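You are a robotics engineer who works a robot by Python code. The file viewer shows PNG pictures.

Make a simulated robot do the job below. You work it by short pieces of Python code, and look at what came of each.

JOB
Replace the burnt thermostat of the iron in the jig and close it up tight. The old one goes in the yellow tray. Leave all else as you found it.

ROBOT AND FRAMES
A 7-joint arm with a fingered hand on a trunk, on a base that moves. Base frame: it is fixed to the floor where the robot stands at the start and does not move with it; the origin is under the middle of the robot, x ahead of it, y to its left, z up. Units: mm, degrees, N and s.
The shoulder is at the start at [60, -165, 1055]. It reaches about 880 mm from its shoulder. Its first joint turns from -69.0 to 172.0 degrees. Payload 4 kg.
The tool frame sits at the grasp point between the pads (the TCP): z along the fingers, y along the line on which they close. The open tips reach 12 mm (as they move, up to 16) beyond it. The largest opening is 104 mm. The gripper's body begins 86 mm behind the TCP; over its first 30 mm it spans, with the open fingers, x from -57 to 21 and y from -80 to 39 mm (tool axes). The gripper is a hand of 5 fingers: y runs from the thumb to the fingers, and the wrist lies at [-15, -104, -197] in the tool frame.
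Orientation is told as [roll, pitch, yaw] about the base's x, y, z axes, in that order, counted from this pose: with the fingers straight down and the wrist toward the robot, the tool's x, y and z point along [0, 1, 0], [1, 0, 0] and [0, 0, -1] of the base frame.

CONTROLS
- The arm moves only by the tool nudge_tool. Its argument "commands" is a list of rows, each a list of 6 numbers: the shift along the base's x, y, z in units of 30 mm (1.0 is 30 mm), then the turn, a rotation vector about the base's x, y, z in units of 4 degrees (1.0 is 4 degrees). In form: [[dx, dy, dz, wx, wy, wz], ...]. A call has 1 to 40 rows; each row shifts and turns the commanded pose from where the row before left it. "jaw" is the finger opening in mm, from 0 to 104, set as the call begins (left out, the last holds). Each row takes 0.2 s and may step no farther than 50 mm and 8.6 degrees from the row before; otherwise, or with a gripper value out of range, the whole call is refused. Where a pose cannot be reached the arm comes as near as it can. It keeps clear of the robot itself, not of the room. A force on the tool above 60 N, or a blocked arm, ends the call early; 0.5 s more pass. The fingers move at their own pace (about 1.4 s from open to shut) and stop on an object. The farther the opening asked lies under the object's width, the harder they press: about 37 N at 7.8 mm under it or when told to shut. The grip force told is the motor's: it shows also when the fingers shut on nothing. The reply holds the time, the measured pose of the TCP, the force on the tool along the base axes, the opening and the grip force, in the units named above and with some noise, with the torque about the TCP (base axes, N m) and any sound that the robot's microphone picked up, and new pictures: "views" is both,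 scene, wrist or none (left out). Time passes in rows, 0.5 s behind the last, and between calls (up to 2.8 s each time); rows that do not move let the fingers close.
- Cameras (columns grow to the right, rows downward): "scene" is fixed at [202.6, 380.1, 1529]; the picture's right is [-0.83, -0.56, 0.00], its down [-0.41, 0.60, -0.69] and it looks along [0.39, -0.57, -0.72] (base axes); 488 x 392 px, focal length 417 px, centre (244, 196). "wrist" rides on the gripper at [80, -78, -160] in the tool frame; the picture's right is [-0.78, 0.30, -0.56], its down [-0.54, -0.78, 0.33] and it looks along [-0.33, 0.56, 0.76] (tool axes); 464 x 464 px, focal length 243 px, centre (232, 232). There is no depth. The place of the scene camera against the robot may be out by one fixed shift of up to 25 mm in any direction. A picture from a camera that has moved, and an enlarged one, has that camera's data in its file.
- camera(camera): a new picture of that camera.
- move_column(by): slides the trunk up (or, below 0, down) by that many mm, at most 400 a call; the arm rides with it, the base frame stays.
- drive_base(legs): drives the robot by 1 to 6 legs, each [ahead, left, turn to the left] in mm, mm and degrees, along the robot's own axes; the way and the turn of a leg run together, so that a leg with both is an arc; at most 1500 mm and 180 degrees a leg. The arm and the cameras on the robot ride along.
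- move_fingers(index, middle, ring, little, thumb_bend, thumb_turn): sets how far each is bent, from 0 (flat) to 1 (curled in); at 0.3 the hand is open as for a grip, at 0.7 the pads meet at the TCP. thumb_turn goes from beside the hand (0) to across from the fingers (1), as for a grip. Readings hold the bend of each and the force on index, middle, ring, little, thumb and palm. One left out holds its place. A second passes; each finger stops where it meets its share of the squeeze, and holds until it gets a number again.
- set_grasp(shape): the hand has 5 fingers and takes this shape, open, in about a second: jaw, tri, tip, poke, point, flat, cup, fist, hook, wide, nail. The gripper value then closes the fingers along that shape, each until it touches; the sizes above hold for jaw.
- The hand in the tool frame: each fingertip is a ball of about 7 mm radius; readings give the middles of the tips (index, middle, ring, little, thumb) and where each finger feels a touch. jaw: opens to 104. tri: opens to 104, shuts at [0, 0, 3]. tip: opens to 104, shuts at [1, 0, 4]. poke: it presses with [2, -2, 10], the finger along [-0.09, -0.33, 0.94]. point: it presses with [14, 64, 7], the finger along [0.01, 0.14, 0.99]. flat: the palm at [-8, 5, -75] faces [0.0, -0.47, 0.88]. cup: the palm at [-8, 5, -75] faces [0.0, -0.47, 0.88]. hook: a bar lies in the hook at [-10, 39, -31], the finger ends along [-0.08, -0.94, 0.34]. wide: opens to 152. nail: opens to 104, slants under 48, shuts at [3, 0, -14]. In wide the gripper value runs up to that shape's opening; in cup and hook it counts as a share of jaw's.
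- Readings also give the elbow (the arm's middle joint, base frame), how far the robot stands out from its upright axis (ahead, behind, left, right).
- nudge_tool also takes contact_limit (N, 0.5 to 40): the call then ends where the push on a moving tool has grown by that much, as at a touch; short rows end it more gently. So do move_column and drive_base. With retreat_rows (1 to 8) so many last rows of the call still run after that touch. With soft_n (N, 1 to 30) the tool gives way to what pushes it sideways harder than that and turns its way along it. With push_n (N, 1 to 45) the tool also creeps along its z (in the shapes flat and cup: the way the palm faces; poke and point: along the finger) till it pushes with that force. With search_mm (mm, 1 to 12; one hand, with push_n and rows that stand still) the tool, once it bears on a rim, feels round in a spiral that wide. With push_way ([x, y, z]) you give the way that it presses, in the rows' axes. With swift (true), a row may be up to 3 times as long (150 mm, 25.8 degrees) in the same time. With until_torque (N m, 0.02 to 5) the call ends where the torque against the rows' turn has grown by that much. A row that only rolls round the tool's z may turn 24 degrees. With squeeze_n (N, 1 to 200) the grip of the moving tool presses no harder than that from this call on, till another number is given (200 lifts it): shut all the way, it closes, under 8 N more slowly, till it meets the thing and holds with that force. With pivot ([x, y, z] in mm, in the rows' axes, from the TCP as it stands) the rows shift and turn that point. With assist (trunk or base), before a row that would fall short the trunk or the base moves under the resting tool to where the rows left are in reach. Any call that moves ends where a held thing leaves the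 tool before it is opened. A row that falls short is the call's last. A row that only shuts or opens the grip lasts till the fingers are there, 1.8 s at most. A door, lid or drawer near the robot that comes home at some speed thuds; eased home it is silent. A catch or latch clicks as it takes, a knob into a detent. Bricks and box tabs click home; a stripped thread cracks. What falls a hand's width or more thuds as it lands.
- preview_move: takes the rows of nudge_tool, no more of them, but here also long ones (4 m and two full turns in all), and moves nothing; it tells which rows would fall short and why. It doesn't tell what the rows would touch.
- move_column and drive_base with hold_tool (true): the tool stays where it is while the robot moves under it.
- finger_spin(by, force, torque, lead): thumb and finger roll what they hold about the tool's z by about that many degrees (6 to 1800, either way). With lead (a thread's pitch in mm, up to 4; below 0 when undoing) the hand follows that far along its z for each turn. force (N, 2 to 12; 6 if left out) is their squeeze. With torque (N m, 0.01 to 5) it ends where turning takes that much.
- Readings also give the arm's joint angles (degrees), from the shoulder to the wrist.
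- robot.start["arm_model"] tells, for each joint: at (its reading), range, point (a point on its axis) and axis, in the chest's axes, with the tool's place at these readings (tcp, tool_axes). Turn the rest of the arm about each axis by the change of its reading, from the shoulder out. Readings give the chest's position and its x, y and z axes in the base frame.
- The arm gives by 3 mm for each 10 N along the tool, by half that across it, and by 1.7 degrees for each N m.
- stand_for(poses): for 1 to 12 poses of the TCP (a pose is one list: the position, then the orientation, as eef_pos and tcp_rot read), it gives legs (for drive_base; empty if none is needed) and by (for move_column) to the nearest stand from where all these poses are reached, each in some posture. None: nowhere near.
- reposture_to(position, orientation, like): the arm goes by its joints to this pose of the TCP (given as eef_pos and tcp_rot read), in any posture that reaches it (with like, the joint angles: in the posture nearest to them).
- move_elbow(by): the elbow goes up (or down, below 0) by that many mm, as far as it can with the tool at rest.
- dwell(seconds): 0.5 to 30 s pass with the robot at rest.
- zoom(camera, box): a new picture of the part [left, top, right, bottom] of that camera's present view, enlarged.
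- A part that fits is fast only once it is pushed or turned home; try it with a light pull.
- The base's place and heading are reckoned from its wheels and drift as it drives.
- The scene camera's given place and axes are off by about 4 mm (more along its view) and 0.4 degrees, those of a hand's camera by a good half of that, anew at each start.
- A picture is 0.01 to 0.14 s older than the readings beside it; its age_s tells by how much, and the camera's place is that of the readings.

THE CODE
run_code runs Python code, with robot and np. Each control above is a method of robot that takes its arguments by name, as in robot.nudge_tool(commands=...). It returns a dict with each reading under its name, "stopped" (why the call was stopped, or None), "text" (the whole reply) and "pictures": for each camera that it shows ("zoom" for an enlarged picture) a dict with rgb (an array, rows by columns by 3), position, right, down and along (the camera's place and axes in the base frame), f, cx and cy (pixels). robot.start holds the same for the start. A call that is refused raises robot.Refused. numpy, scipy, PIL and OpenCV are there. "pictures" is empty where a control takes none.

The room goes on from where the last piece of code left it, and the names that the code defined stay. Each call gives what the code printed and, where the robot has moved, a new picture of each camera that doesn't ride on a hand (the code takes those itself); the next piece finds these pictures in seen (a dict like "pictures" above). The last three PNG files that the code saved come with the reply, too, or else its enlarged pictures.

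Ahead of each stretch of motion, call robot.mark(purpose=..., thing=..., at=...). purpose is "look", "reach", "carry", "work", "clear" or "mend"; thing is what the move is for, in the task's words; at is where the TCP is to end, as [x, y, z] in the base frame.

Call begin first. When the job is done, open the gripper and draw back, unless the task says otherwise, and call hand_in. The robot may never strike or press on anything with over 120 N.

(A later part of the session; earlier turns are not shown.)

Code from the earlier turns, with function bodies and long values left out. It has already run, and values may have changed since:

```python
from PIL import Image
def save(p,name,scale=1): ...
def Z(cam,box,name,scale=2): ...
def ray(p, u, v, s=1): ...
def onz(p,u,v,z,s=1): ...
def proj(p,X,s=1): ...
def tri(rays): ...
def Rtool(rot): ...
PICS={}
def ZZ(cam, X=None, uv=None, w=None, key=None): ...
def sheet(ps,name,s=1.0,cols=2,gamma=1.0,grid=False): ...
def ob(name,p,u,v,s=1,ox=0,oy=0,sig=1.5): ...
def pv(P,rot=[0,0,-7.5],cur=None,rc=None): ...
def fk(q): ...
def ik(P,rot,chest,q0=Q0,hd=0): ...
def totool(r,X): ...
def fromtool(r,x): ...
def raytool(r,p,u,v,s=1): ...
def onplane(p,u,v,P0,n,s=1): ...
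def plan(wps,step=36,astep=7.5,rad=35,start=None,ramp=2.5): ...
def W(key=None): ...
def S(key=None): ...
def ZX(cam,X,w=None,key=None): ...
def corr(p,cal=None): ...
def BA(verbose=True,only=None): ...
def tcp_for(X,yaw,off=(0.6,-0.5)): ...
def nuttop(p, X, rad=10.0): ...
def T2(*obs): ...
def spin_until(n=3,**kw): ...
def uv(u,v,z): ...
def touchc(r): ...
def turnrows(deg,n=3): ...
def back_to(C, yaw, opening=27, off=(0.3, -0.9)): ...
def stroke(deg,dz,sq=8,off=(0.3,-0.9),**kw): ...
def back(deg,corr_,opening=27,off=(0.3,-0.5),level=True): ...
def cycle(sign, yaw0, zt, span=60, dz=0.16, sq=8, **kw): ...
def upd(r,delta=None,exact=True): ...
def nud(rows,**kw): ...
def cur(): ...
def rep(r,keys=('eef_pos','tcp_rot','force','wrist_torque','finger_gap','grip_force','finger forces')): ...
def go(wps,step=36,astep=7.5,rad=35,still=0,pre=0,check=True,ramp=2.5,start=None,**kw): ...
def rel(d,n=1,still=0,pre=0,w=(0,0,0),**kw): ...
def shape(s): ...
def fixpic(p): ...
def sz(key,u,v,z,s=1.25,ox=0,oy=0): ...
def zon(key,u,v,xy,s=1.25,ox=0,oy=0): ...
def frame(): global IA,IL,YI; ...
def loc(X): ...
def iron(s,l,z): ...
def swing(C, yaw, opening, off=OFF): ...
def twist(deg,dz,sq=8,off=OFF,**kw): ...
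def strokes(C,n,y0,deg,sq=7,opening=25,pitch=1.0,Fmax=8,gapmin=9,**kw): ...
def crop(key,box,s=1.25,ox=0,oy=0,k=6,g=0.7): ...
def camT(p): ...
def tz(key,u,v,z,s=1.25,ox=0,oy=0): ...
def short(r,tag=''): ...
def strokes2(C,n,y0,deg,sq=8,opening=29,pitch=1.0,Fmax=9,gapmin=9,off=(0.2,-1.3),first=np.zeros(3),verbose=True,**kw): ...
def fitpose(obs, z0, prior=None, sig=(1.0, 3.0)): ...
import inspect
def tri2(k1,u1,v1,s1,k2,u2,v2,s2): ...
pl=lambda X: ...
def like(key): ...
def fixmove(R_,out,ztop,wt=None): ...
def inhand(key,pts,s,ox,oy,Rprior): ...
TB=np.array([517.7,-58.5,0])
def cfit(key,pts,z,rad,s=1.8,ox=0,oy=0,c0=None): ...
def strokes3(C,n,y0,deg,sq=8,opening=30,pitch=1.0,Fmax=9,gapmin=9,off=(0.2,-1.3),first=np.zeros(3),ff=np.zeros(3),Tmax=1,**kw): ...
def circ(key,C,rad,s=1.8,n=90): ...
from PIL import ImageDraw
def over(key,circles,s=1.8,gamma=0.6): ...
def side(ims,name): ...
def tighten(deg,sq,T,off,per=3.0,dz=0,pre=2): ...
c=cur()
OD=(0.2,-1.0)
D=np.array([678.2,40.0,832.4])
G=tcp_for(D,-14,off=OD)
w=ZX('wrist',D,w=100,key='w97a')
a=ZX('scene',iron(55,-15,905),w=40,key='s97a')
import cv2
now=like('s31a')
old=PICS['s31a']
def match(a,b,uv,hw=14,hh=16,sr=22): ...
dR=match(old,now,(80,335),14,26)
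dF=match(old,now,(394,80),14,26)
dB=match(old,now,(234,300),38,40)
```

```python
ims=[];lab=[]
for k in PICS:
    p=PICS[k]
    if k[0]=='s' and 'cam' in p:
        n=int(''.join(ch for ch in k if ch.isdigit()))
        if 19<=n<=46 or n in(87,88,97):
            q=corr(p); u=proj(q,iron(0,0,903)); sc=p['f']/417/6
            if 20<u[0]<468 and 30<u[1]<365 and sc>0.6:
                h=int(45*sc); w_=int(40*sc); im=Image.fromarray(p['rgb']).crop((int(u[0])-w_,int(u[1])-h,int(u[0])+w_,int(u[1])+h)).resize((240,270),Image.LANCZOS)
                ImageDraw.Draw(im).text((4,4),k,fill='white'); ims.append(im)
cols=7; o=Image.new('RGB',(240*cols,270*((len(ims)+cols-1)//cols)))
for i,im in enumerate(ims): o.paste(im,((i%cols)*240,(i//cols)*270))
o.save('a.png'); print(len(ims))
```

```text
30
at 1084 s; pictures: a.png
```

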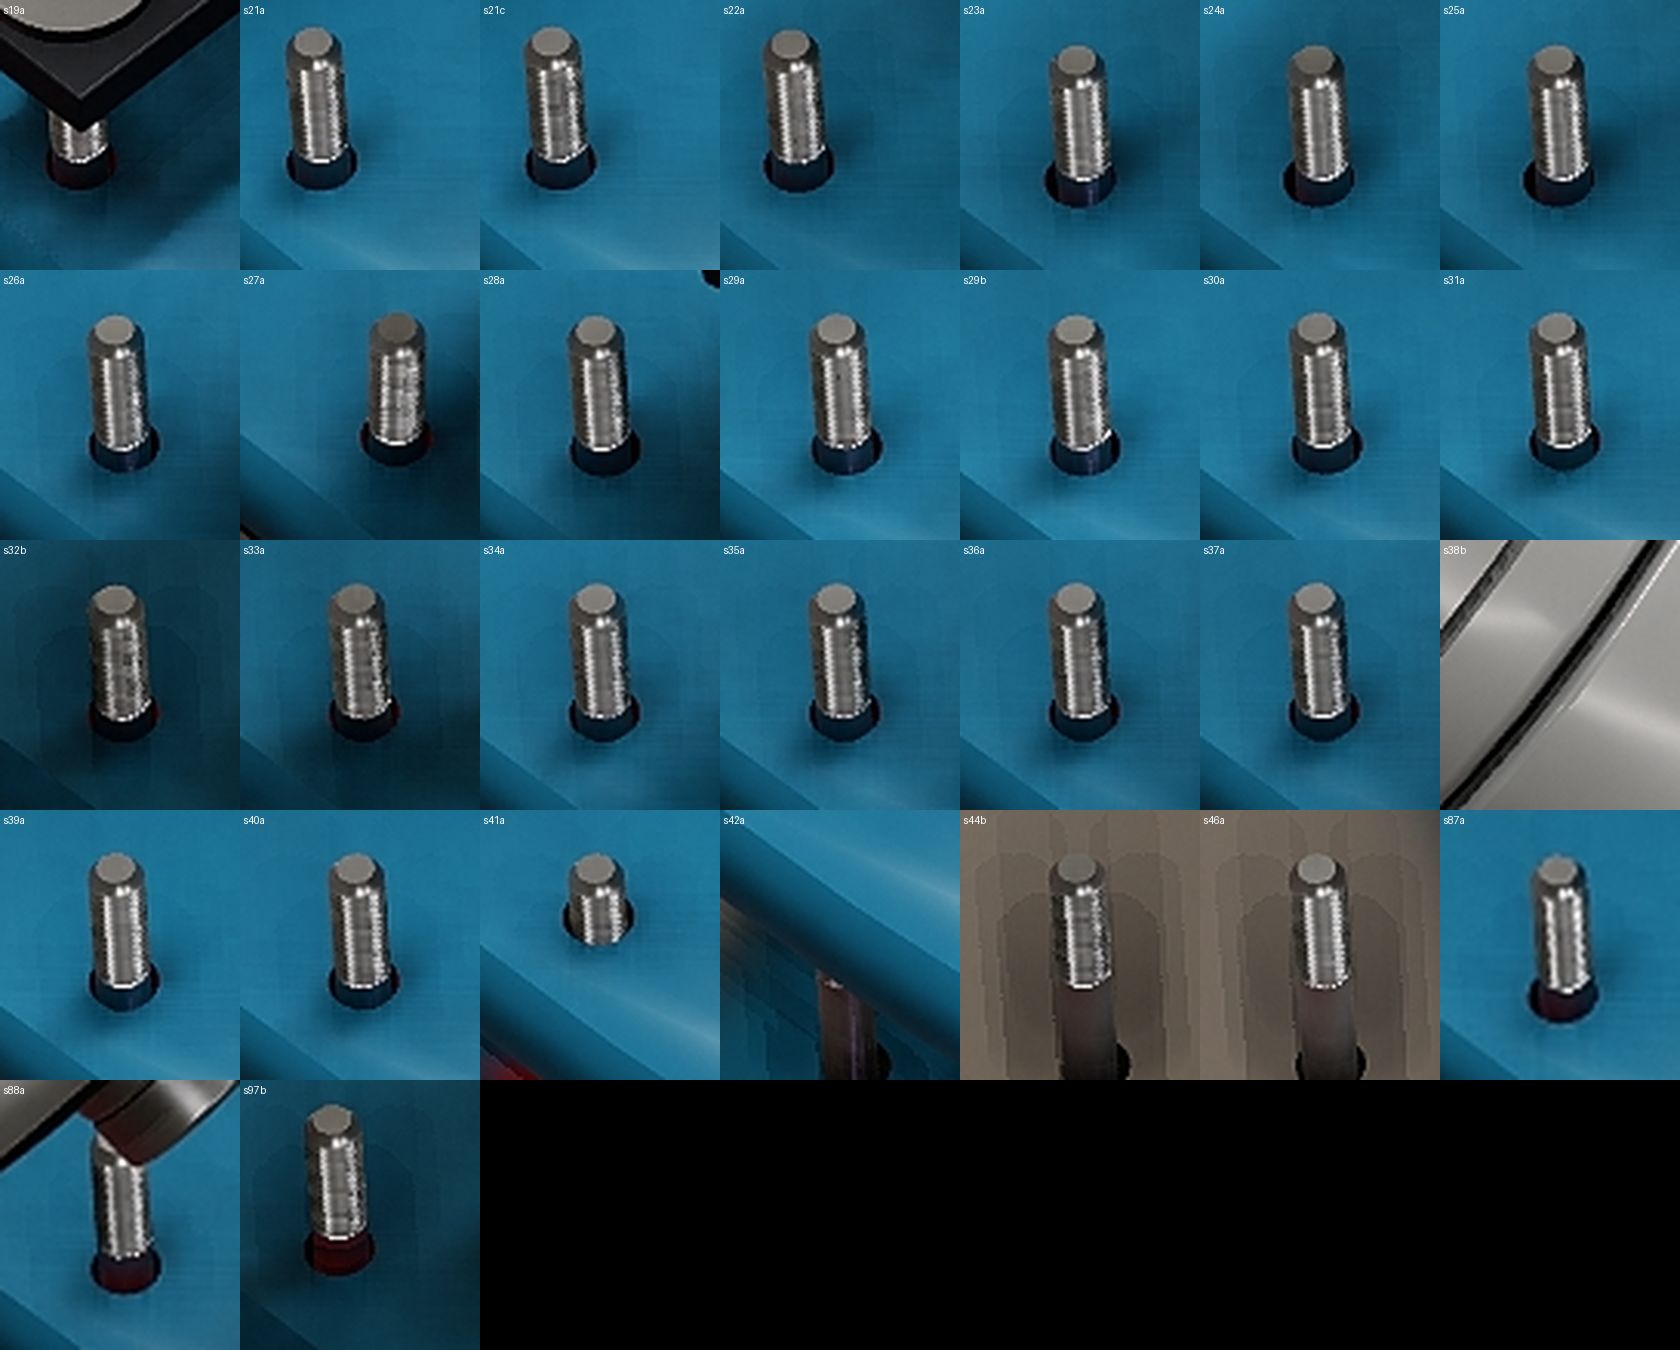

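```python
def crops(keys,X,hh=70,ww=45,mag=3.5,cols=6,name='a.png',gamma=0.7):
    ims=[]
    for k in keys:
        p=PICS[k]; u=proj(corr(p),X); sc=p['f']/417/6
        if not(0<u[0]<488 and 0<u[1]<392): continue
        a=((p['rgb']/255.)**gamma*255).astype('uint8')
        im=Image.fromarray(a).transform((int(2*ww*mag),int(2*hh*mag)),Image.EXTENT,(u[0]-ww*sc,u[1]-hh*sc,u[0]+ww*sc,u[1]+hh*sc),Image.BICUBIC)
        ImageDraw.Draw(im).text((4,4),k,fill='white'); ims.append(im)
    w,h=ims[0].size; o=Image.new('RGB',(w*min(cols,len(ims)),h*((len(ims)+cols-1)//cols)))
    for i,im in enumerate(ims): o.paste(im,((i%cols)*w,(i//cols)*h))
    o.save(name)
crops(['s44b','s46a','s83b','s83a','s50a','s50b','s51a','s52a','s77b','s21a','s97b'],iron(0,0,895),hh=70,ww=40,name='a.png')
crops(['s21b','s20b','s39b','s40b','s31a','s97b','s88c','s44c','s83c','s50a','s50b','s77c'],iron(157.8,0,895),hh=70,ww=40,name='b.png')
```

```text
at 1084 s; pictures: a.png, b.png
```

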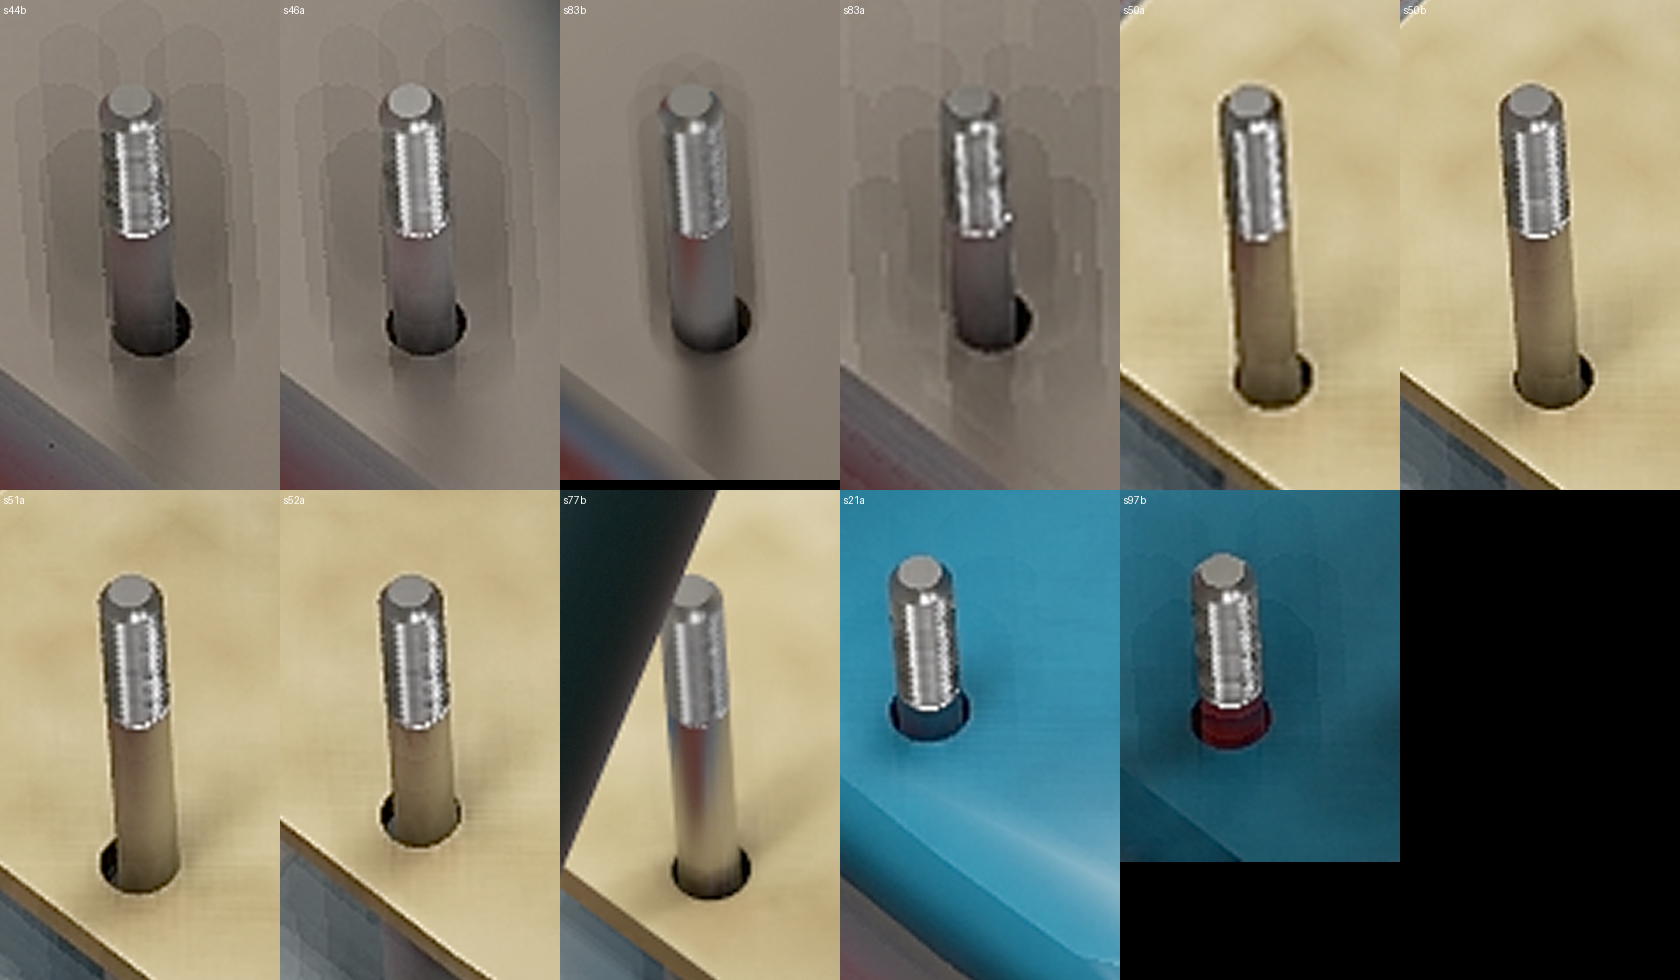

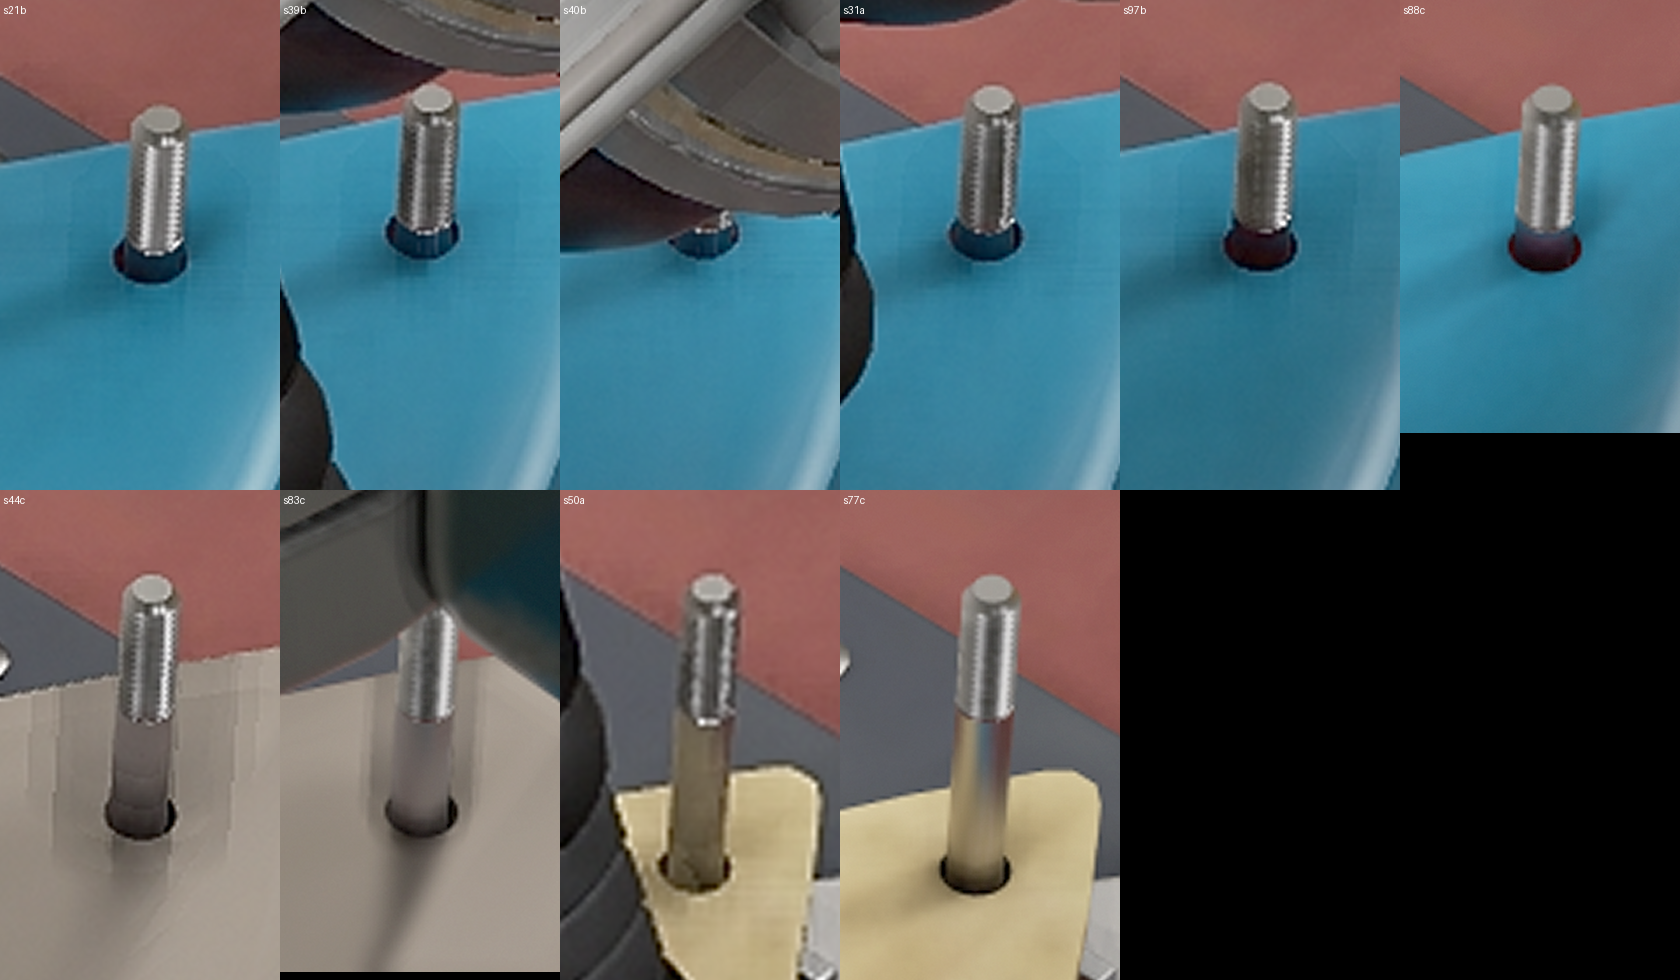

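```python
PICS['s97c']=like('s29b')
sheet([PICS['s29b'],PICS['s97c'],PICS['s0b'],like('s0b')],'a.png',1.8,gamma=0.7)
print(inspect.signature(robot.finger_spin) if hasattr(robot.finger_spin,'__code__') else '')
```

```text
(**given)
at 1084 s; pictures: a.png
```

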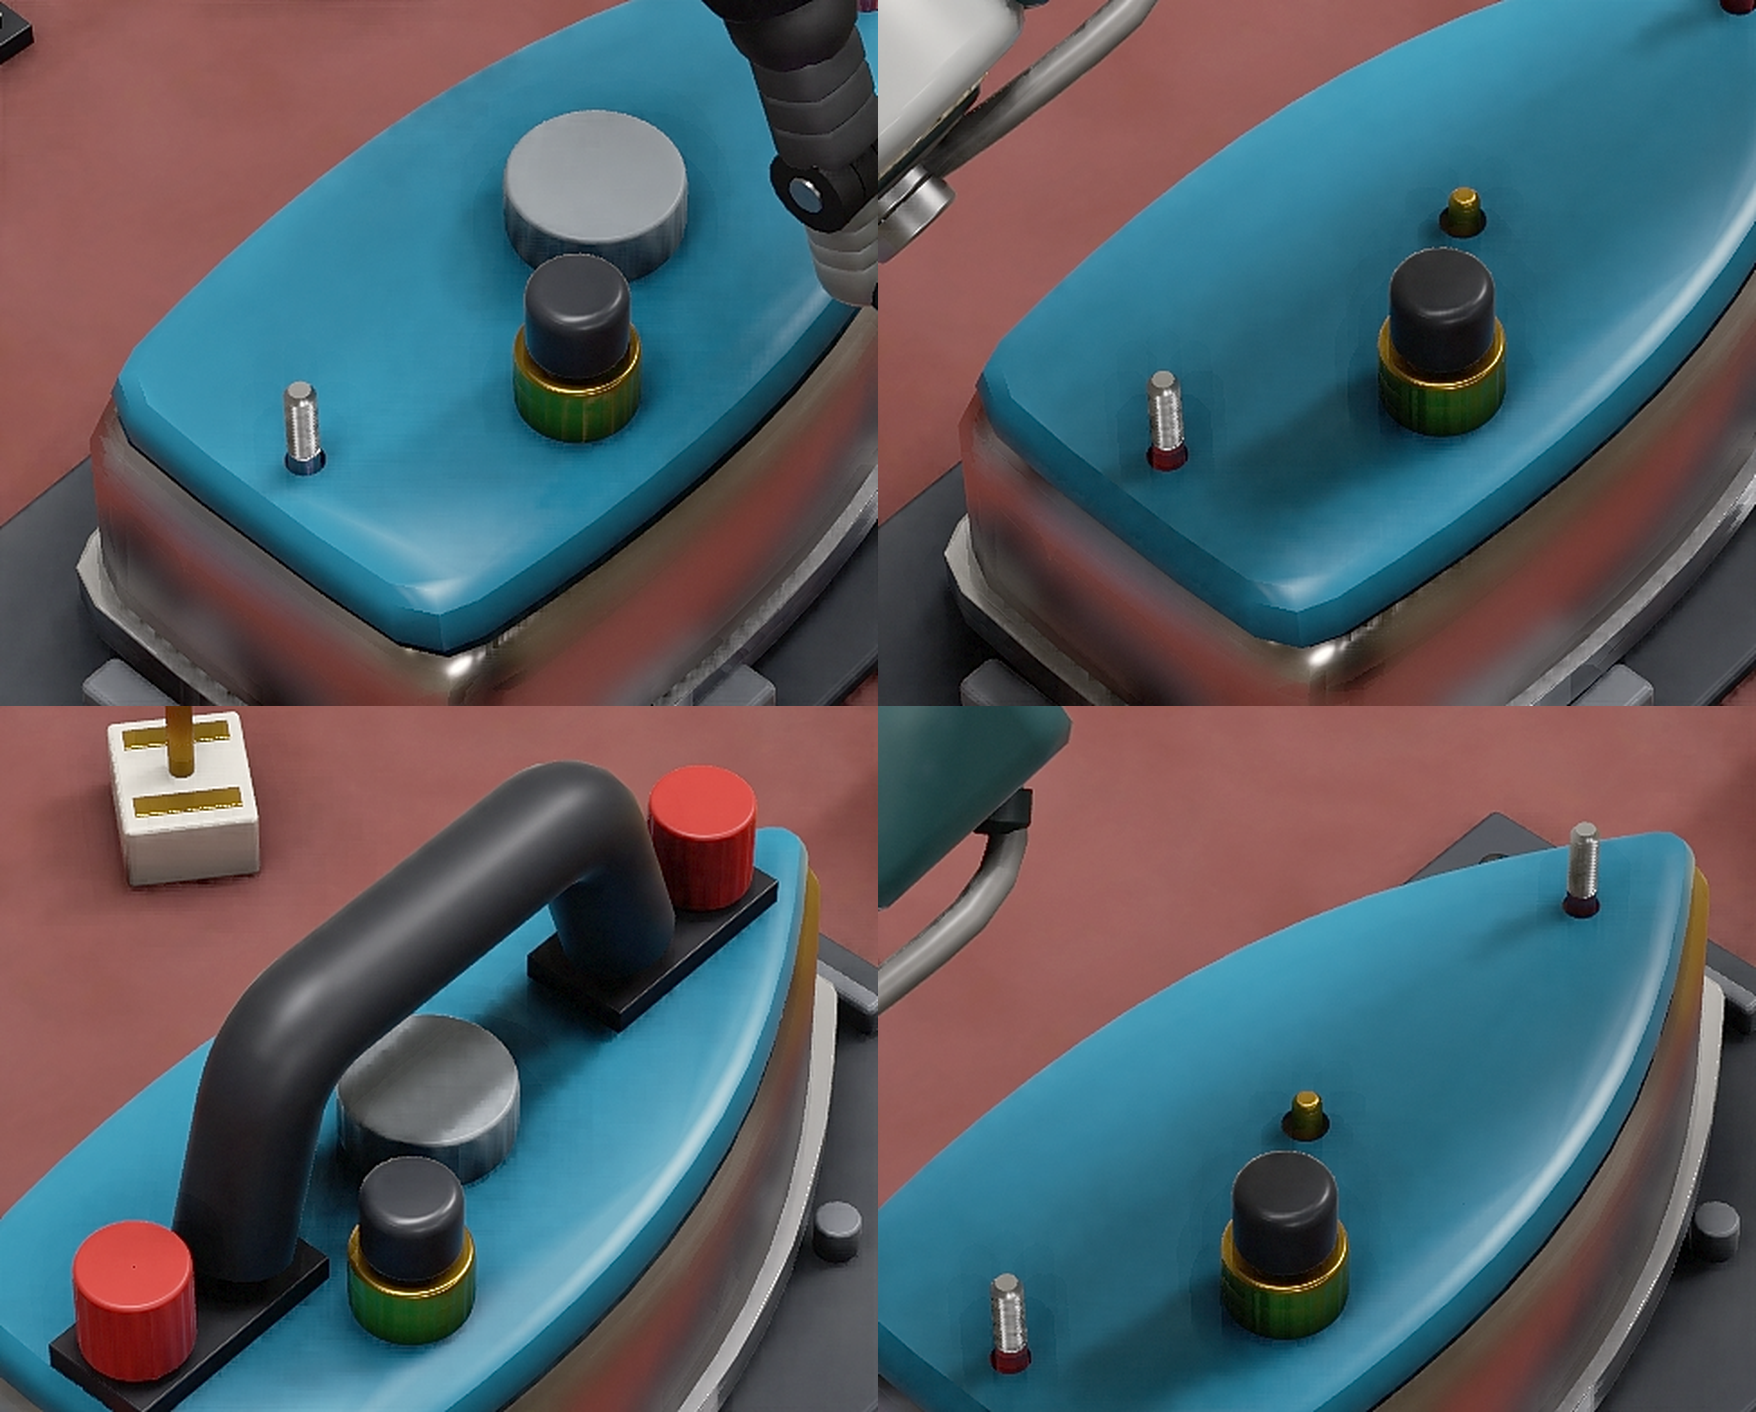

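```python
PICS['s97d']=like('s0b')
def crops2(keys,X,hh,ww,mag,name,cols=4,gamma=0.7):
    ims=[]
    for k in keys:
        p=dict(PICS[k]); u=proj(corr(p),X); sc=p['f']/417/6
        if not(0<u[0]<488 and 0<u[1]<392): continue
        a=((p['rgb']/255.)**gamma*255).astype('uint8')
        im=Image.fromarray(a).transform((int(2*ww*mag),int(2*hh*mag)),Image.EXTENT,(u[0]-ww*sc,u[1]-hh*sc,u[0]+ww*sc,u[1]+hh*sc),Image.BICUBIC)
        ImageDraw.Draw(im).text((4,4),k,fill='white'); ims.append(im)
    w,h=ims[0].size; o=Image.new('RGB',(w*min(cols,len(ims)),h*((len(ims)+cols-1)//cols)))
    for i,im in enumerate(ims): o.paste(im,((i%cols)*w,(i//cols)*h))
    o.save(name)
ks=['s0b']+[k for k in PICS if k[0]=='s' and k[1:].rstrip('abcde').isdigit() and 2<=int(k[1:].rstrip('abcde'))<=21]+['s31a','s97d']
crops2(ks,iron(185,-8,885),50,36,3.4,'a.png',cols=7)
crops2(ks,iron(60,-47,885),30,40,3.0,'b.png',cols=7)
```

```text
at 1084 s; pictures: a.png, b.png
```

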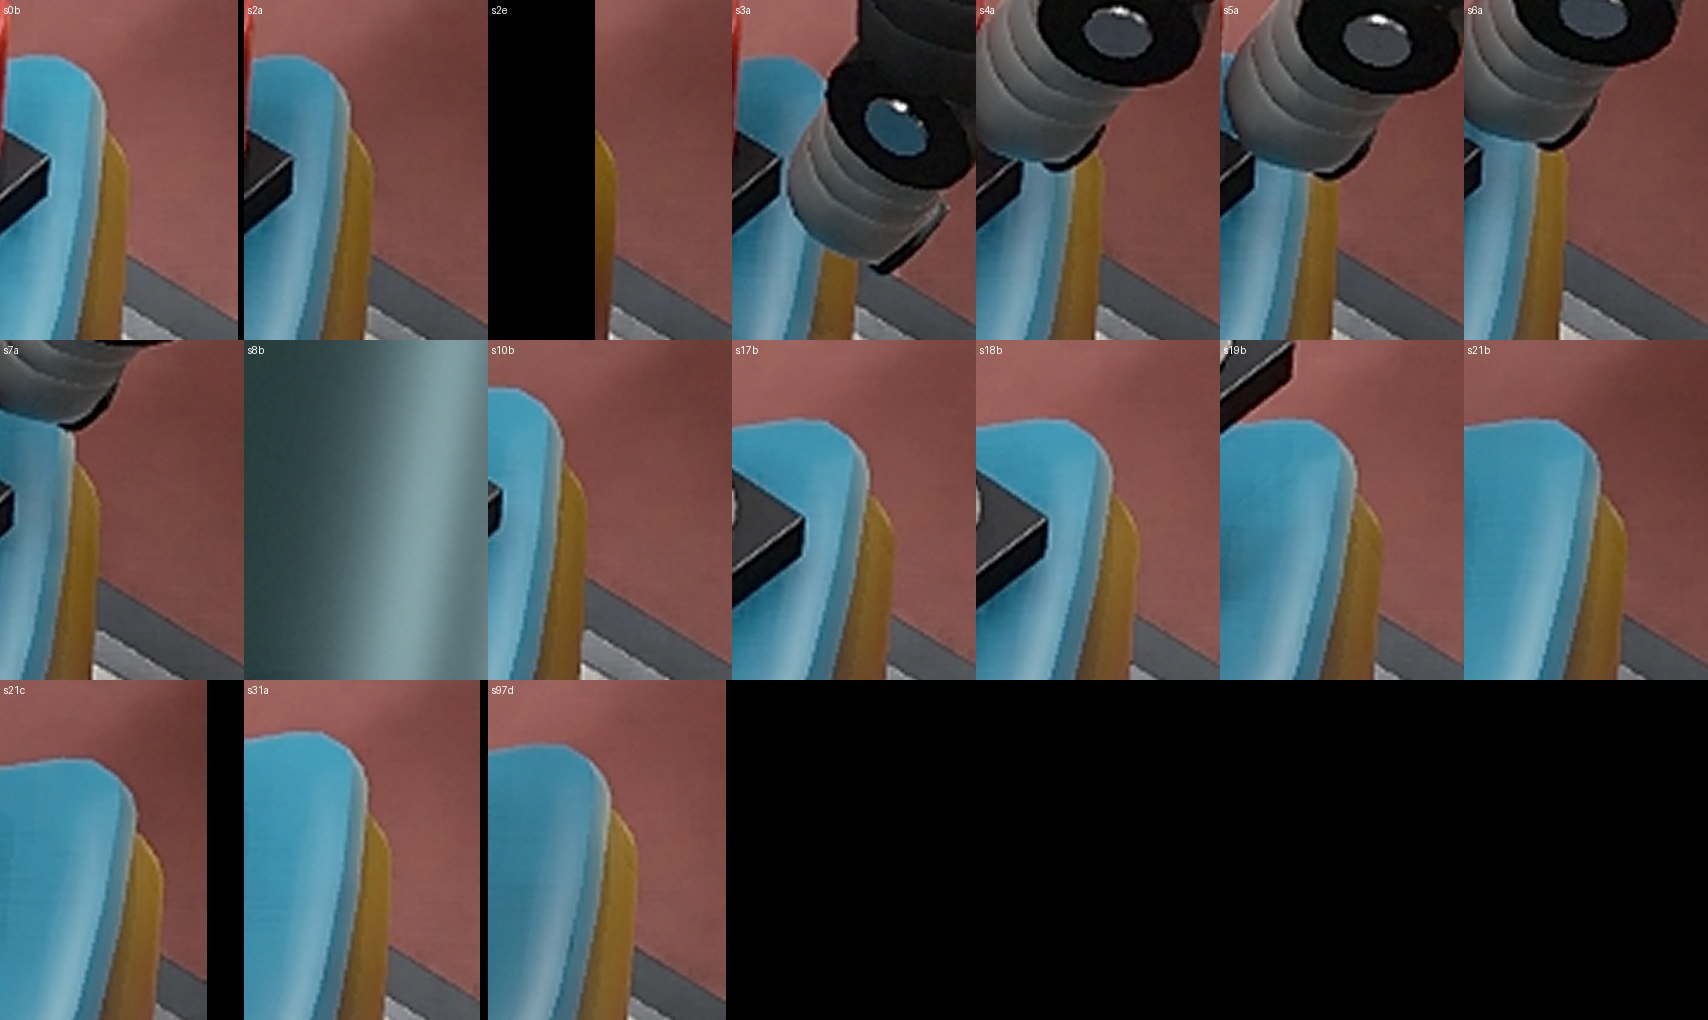

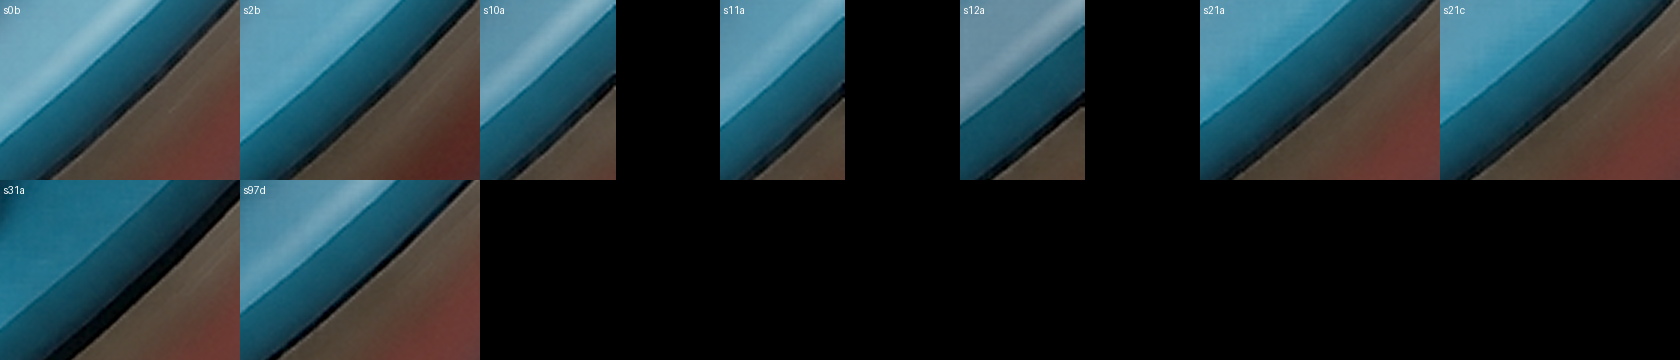

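```python
SPN=sz('s97a',470,143,902.4,1.8); print('spindle',SPN,'hole',sz('s97a',467.5,200,895,1.8))
D=np.array([679.4,39.0,832.4]); G=tcp_for(D,-14,off=OD)
r=go([[G[0],G[1],G[2],-14]],step=14)
r=rel([0,0,0],n=3,jaw=0,squeeze_n=16)
print(r['fingertips'])
uvd=proj(corr(W()),[679.4,39,828])
w0=ZZ('wrist',uv=uvd,w=100,key='w98a'); PDG=cur()
assert r['grip_force']>8
c=cur(); G=tcp_for(SPN*[1,1,0]+[0,0,919],-14,off=OD)
robot.mark(purpose='carry',thing='dial',at=[G[0],G[1],908])
r=go([[c[0],c[1],885,-14],[625,-40,955,-14],[G[0],G[1],950,-14],[G[0],G[1],919,-14]],step=28,still=1)
w=ZZ('wrist',uv=uvd,w=100,key='w98b'); a=ZX('scene',SPN+[0,0,5],w=40,key='s98a')
sheet([a,w,w0],'a.png',1.8,gamma=0.7)
```

```text
spindle [541.4 -96.1 902.4] hole [541.3 -95.7 895. ]
t 1085.0 est [680.2  38.2 832.5] eef_pos=[680.1, 37.7, 832.7] tcp_rot=[0.2, -0.1, -14.0] force=[0.2, -0.4, 0.7] wrist_torque=[0.01, -0.04, -0.02] finger_gap=44.8 grip_force=0.1 finger forces=[0.9, 0.0, 0.1, 0.0, 0.1, 0.0]
   > touch: [[13.4, 29.5, 11.8], -, -, -, -]
t 1086.1 est [680.9  38.1 832.6] eef_pos=[682.2, 37.9, 832.7] tcp_rot=[0.2, -0.1, -14.0] force=[0.1, -0.3, 2.5] wrist_torque=[-0.02, -0.02, 0.01] finger_gap=28.1 grip_force=9.5 finger forces=[0.4, 2.4, 0.0, 0.0, 1.3, 0.0]
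   > mean force: [0.13, 0.12, 1.78]
   > touch: [[6.8, 13.5, 3.0], [-10.9, 16.0, 8.8], -, -, [-0.1, -20.4, 4.1]]
[[9.3, 19.2, 4.2], [-9.5, 19.1, 3.4], [-25.2, -7.7, -55.4], [-36.8, -9.4, -60.2], [-0.2, -25.2, 2.6]]
t 1089.1 est [542.1 -96.6 918.5] eef_pos=[541.9, -96.6, 917.8] tcp_rot=[-0.1, 0.3, -13.9] force=[0.1, 0.1, 0.2] wrist_torque=[-0.01, -0.02, 0.02] finger_gap=25.4 grip_force=16.1 finger forces=[8.0, 7.7, 0.0, 0.1, 15.1, 0.0]
   > touch: [[6.8, 14.9, 3.1], [-7.2, 14.1, 3.2], -, -, [-0.5, -16.9, 2.3]]
at 1089 s; pictures: scene, a.png
```

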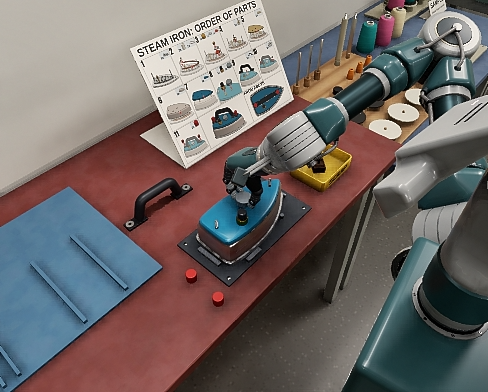

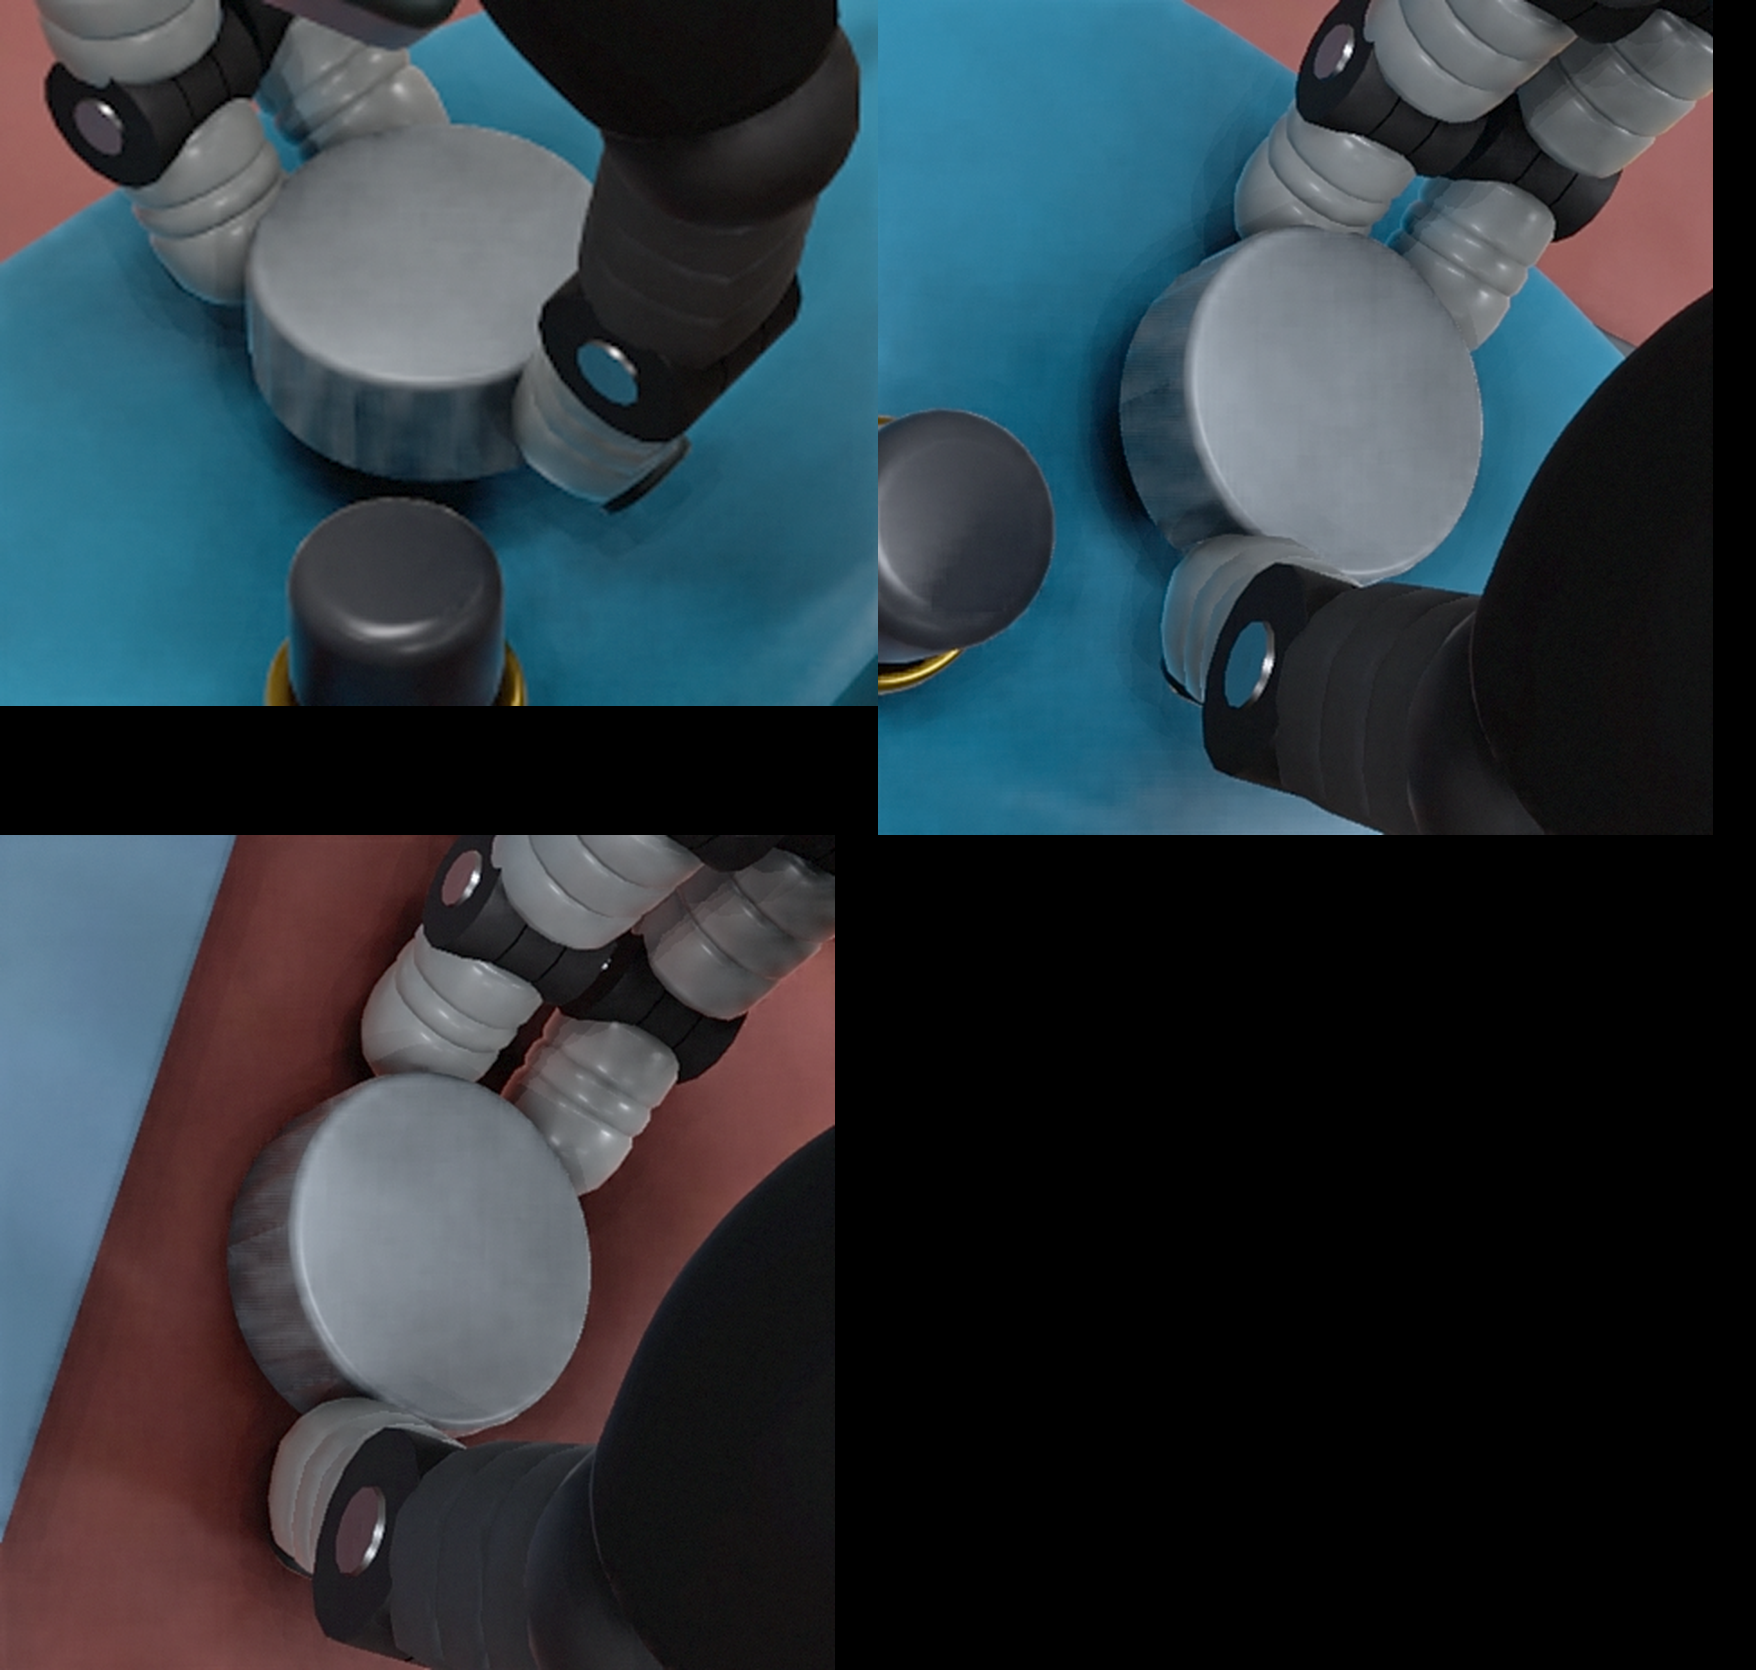

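```python
capS=cfit('s98a',[(289,585),(305,532),(345,505),(395,497),(450,508),(490,545),(503,590)],923.5,None,c0=TB)
capW=cfit('w98b',[(940,410),(1000,428),(1040,470),(1054,525),(1040,590),(900,417)],923.5,None,ox=878,c0=TB)
print('cap',capS,capW)
for z in (915,916,917,918,919):
    ds=cfit('s98a',[(247,272),(262,210),(300,165),(360,133),(435,123),(510,137),(570,170),(275,335),(330,372),(410,390),(490,383)],z,None,c0=SPN)
    dw=cfit('w98b',[(1184,385),(1195,310),(1235,250),(1310,225),(1400,258),(1455,325),(1482,420),(1465,515),(1420,568),(1200,465),(1240,525)],z,None,ox=878,c0=SPN)
    print(z,'scene',ds,ds[:2]-SPN[:2],'wrist',dw,dw[:2]-(capW-capS)[:2]-SPN[:2])
print('orig dial top', cfit('s29b',[(503,190),(520,143),(595,110),(670,140),(688,185),(670,228),(520,228)],908.3,None,c0=SPN))
```

```text
cap [521.3 -59.4   9.4] [520.1 -58.4   9.4]
915 scene [544.9 -99.9  16.9] [ 3.5 -3.7] wrist [542.9 -98.7  17.3] [ 2.7 -3.5]
916 scene [544.4 -99.1  16.9] [ 3. -3.] wrist [542.5 -98.1  17.2] [ 2.4 -2.9]
917 scene [543.8 -98.3  16.9] [ 2.5 -2.2] wrist [542.1 -97.5  17.1] [ 2.  -2.3]
918 scene [543.3 -97.5  16.9] [ 1.9 -1.4] wrist [541.8 -96.9  17. ] [ 1.6 -1.7]
919 scene [542.8 -96.7  16.8] [ 1.4 -0.6] wrist [541.4 -96.2  16.9] [ 1.3 -1. ]
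orig dial top [538.5 -95.2  17.8]
at 1089 s; pictures: none, as the robot has not moved
```

```python
print('in hand',tz('w98b',1333,403,-0.9,1.8,878))
rows=[[-1.1/30,0.7/30,-1/30,0,0,0],[0,0,-1/30,0,0,0]]+[[0,0,-1.8/30,0,0,0]]*5
r=rep(nud(rows,contact_limit=3.0))
w=ZZ('wrist',uv=uvd,w=100,key='w99b'); a=ZX('scene',SPN+[0,0,5],w=40,key='s99a')
sheet([a,w],'a.png',1.8,gamma=0.7)
```

```text
in hand [ 1.8 -2.1 -0.9]
t 1090.8 est [540.8 -96.  907.4] eef_pos=[540.2, -96.2, 907.2] tcp_rot=[-0.1, 0.2, -13.9] force=[0.7, 0.1, 0.9] wrist_torque=[0.0, 0.0, 0.0] finger_gap=25.2 grip_force=16.1 finger forces=[8.0, 7.9, 0.1, 0.0, 15.0, 0.0]
   > touch: [[7.2, 15.5, 3.4], [-6.9, 13.9, 3.3], -, -, [-0.1, -16.7, 2.3]]
at 1091 s; pictures: scene, a.png
```

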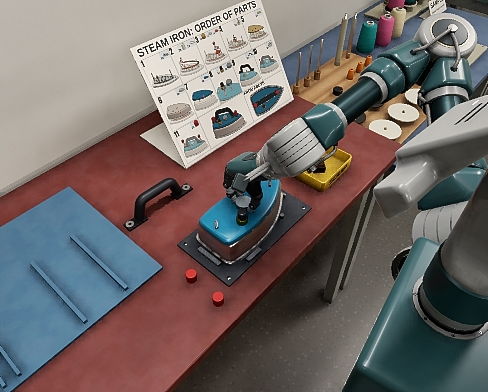

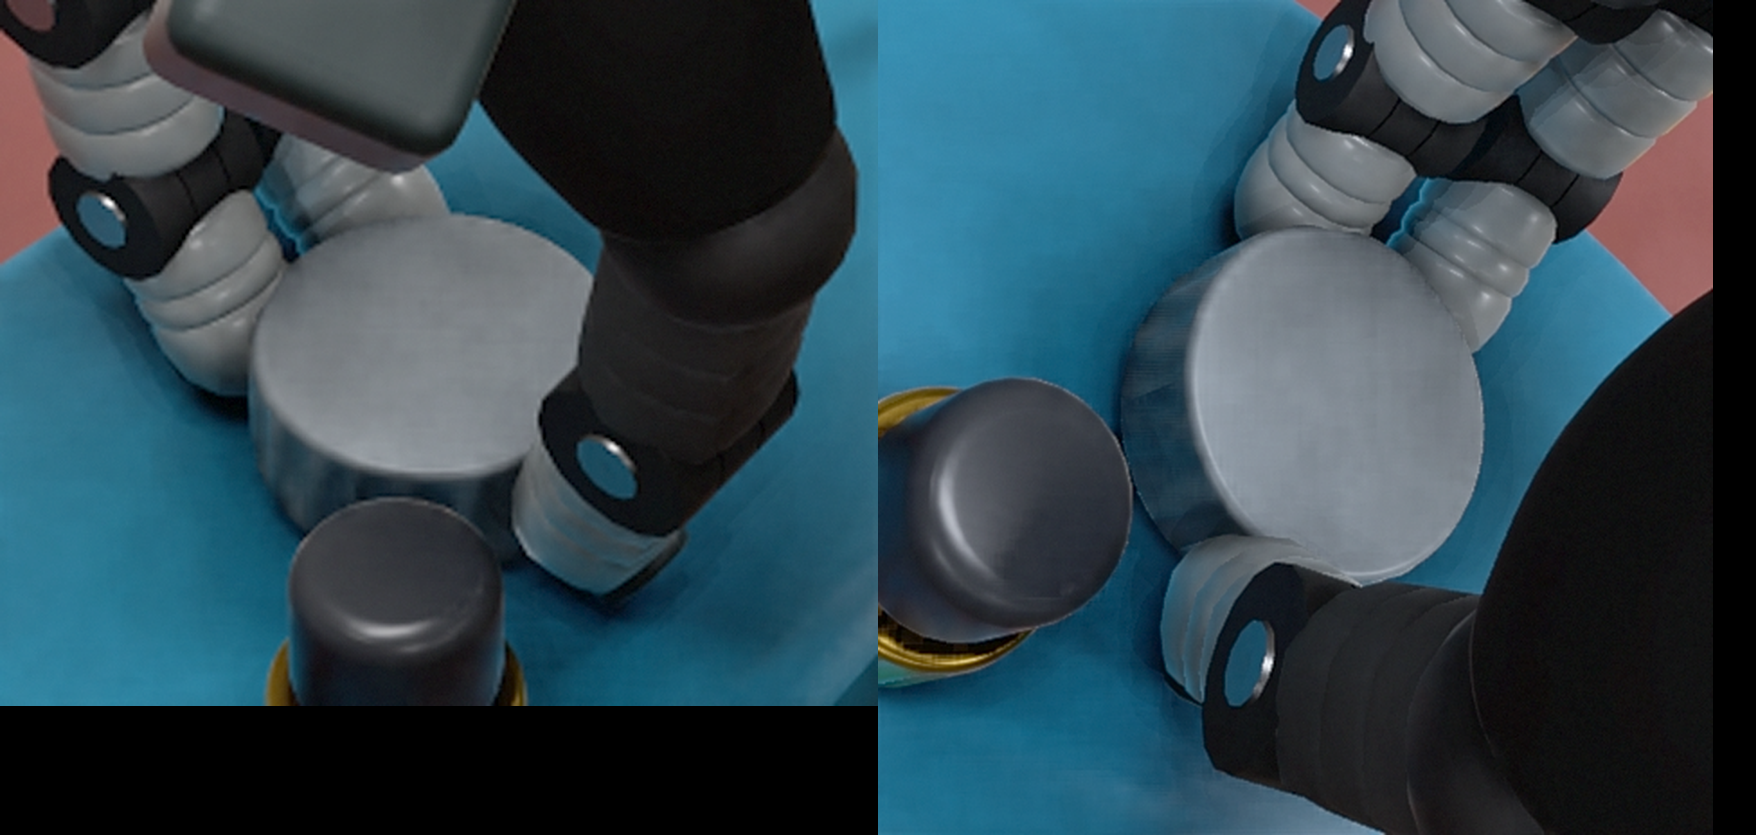

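```python
robot.mark(purpose='work',thing='dial',at=[540.8,-96,905])
rows=[[0,0,-0.8/30,0,0,0]]*6
r=rep(nud(rows,contact_limit=9.0))
print(r['fingertips'])
w=ZZ('wrist',uv=uvd,w=100,key='w100b'); a=ZX('scene',SPN+[0,0,5],w=40,key='s100a')
sheet([a,w],'a.png',1.8,gamma=0.7)
```

```text
t 1092.5 est [540.9 -95.6 907.8] eef_pos=[540.9, -95.6, 907.8] tcp_rot=[0.1, 0.0, -14.0] force=[0.5, -2.5, 2.5] wrist_torque=[0.03, -0.05, -0.04] finger_gap=24.6 grip_force=15.8 finger forces=[8.6, 7.6, 0.0, 0.0, 15.3, 0.0]
   > touch: [[6.8, 14.7, 3.5], [-7.9, 12.7, 1.6], -, -, [0.1, -17.0, 2.0]]
   > stopped in row 6: the force on the tool changed by as much as was asked; the commanded pose now lies on the row's line, as far along as the tool got
[[8.6, 18.2, 3.8], [-9.1, 18.1, 2.8], [-24.4, -4.0, -64.9], [-36.9, -6.1, -70.9], [1.2, -21.6, 3.0]]
at 1092 s; pictures: scene, a.png
```

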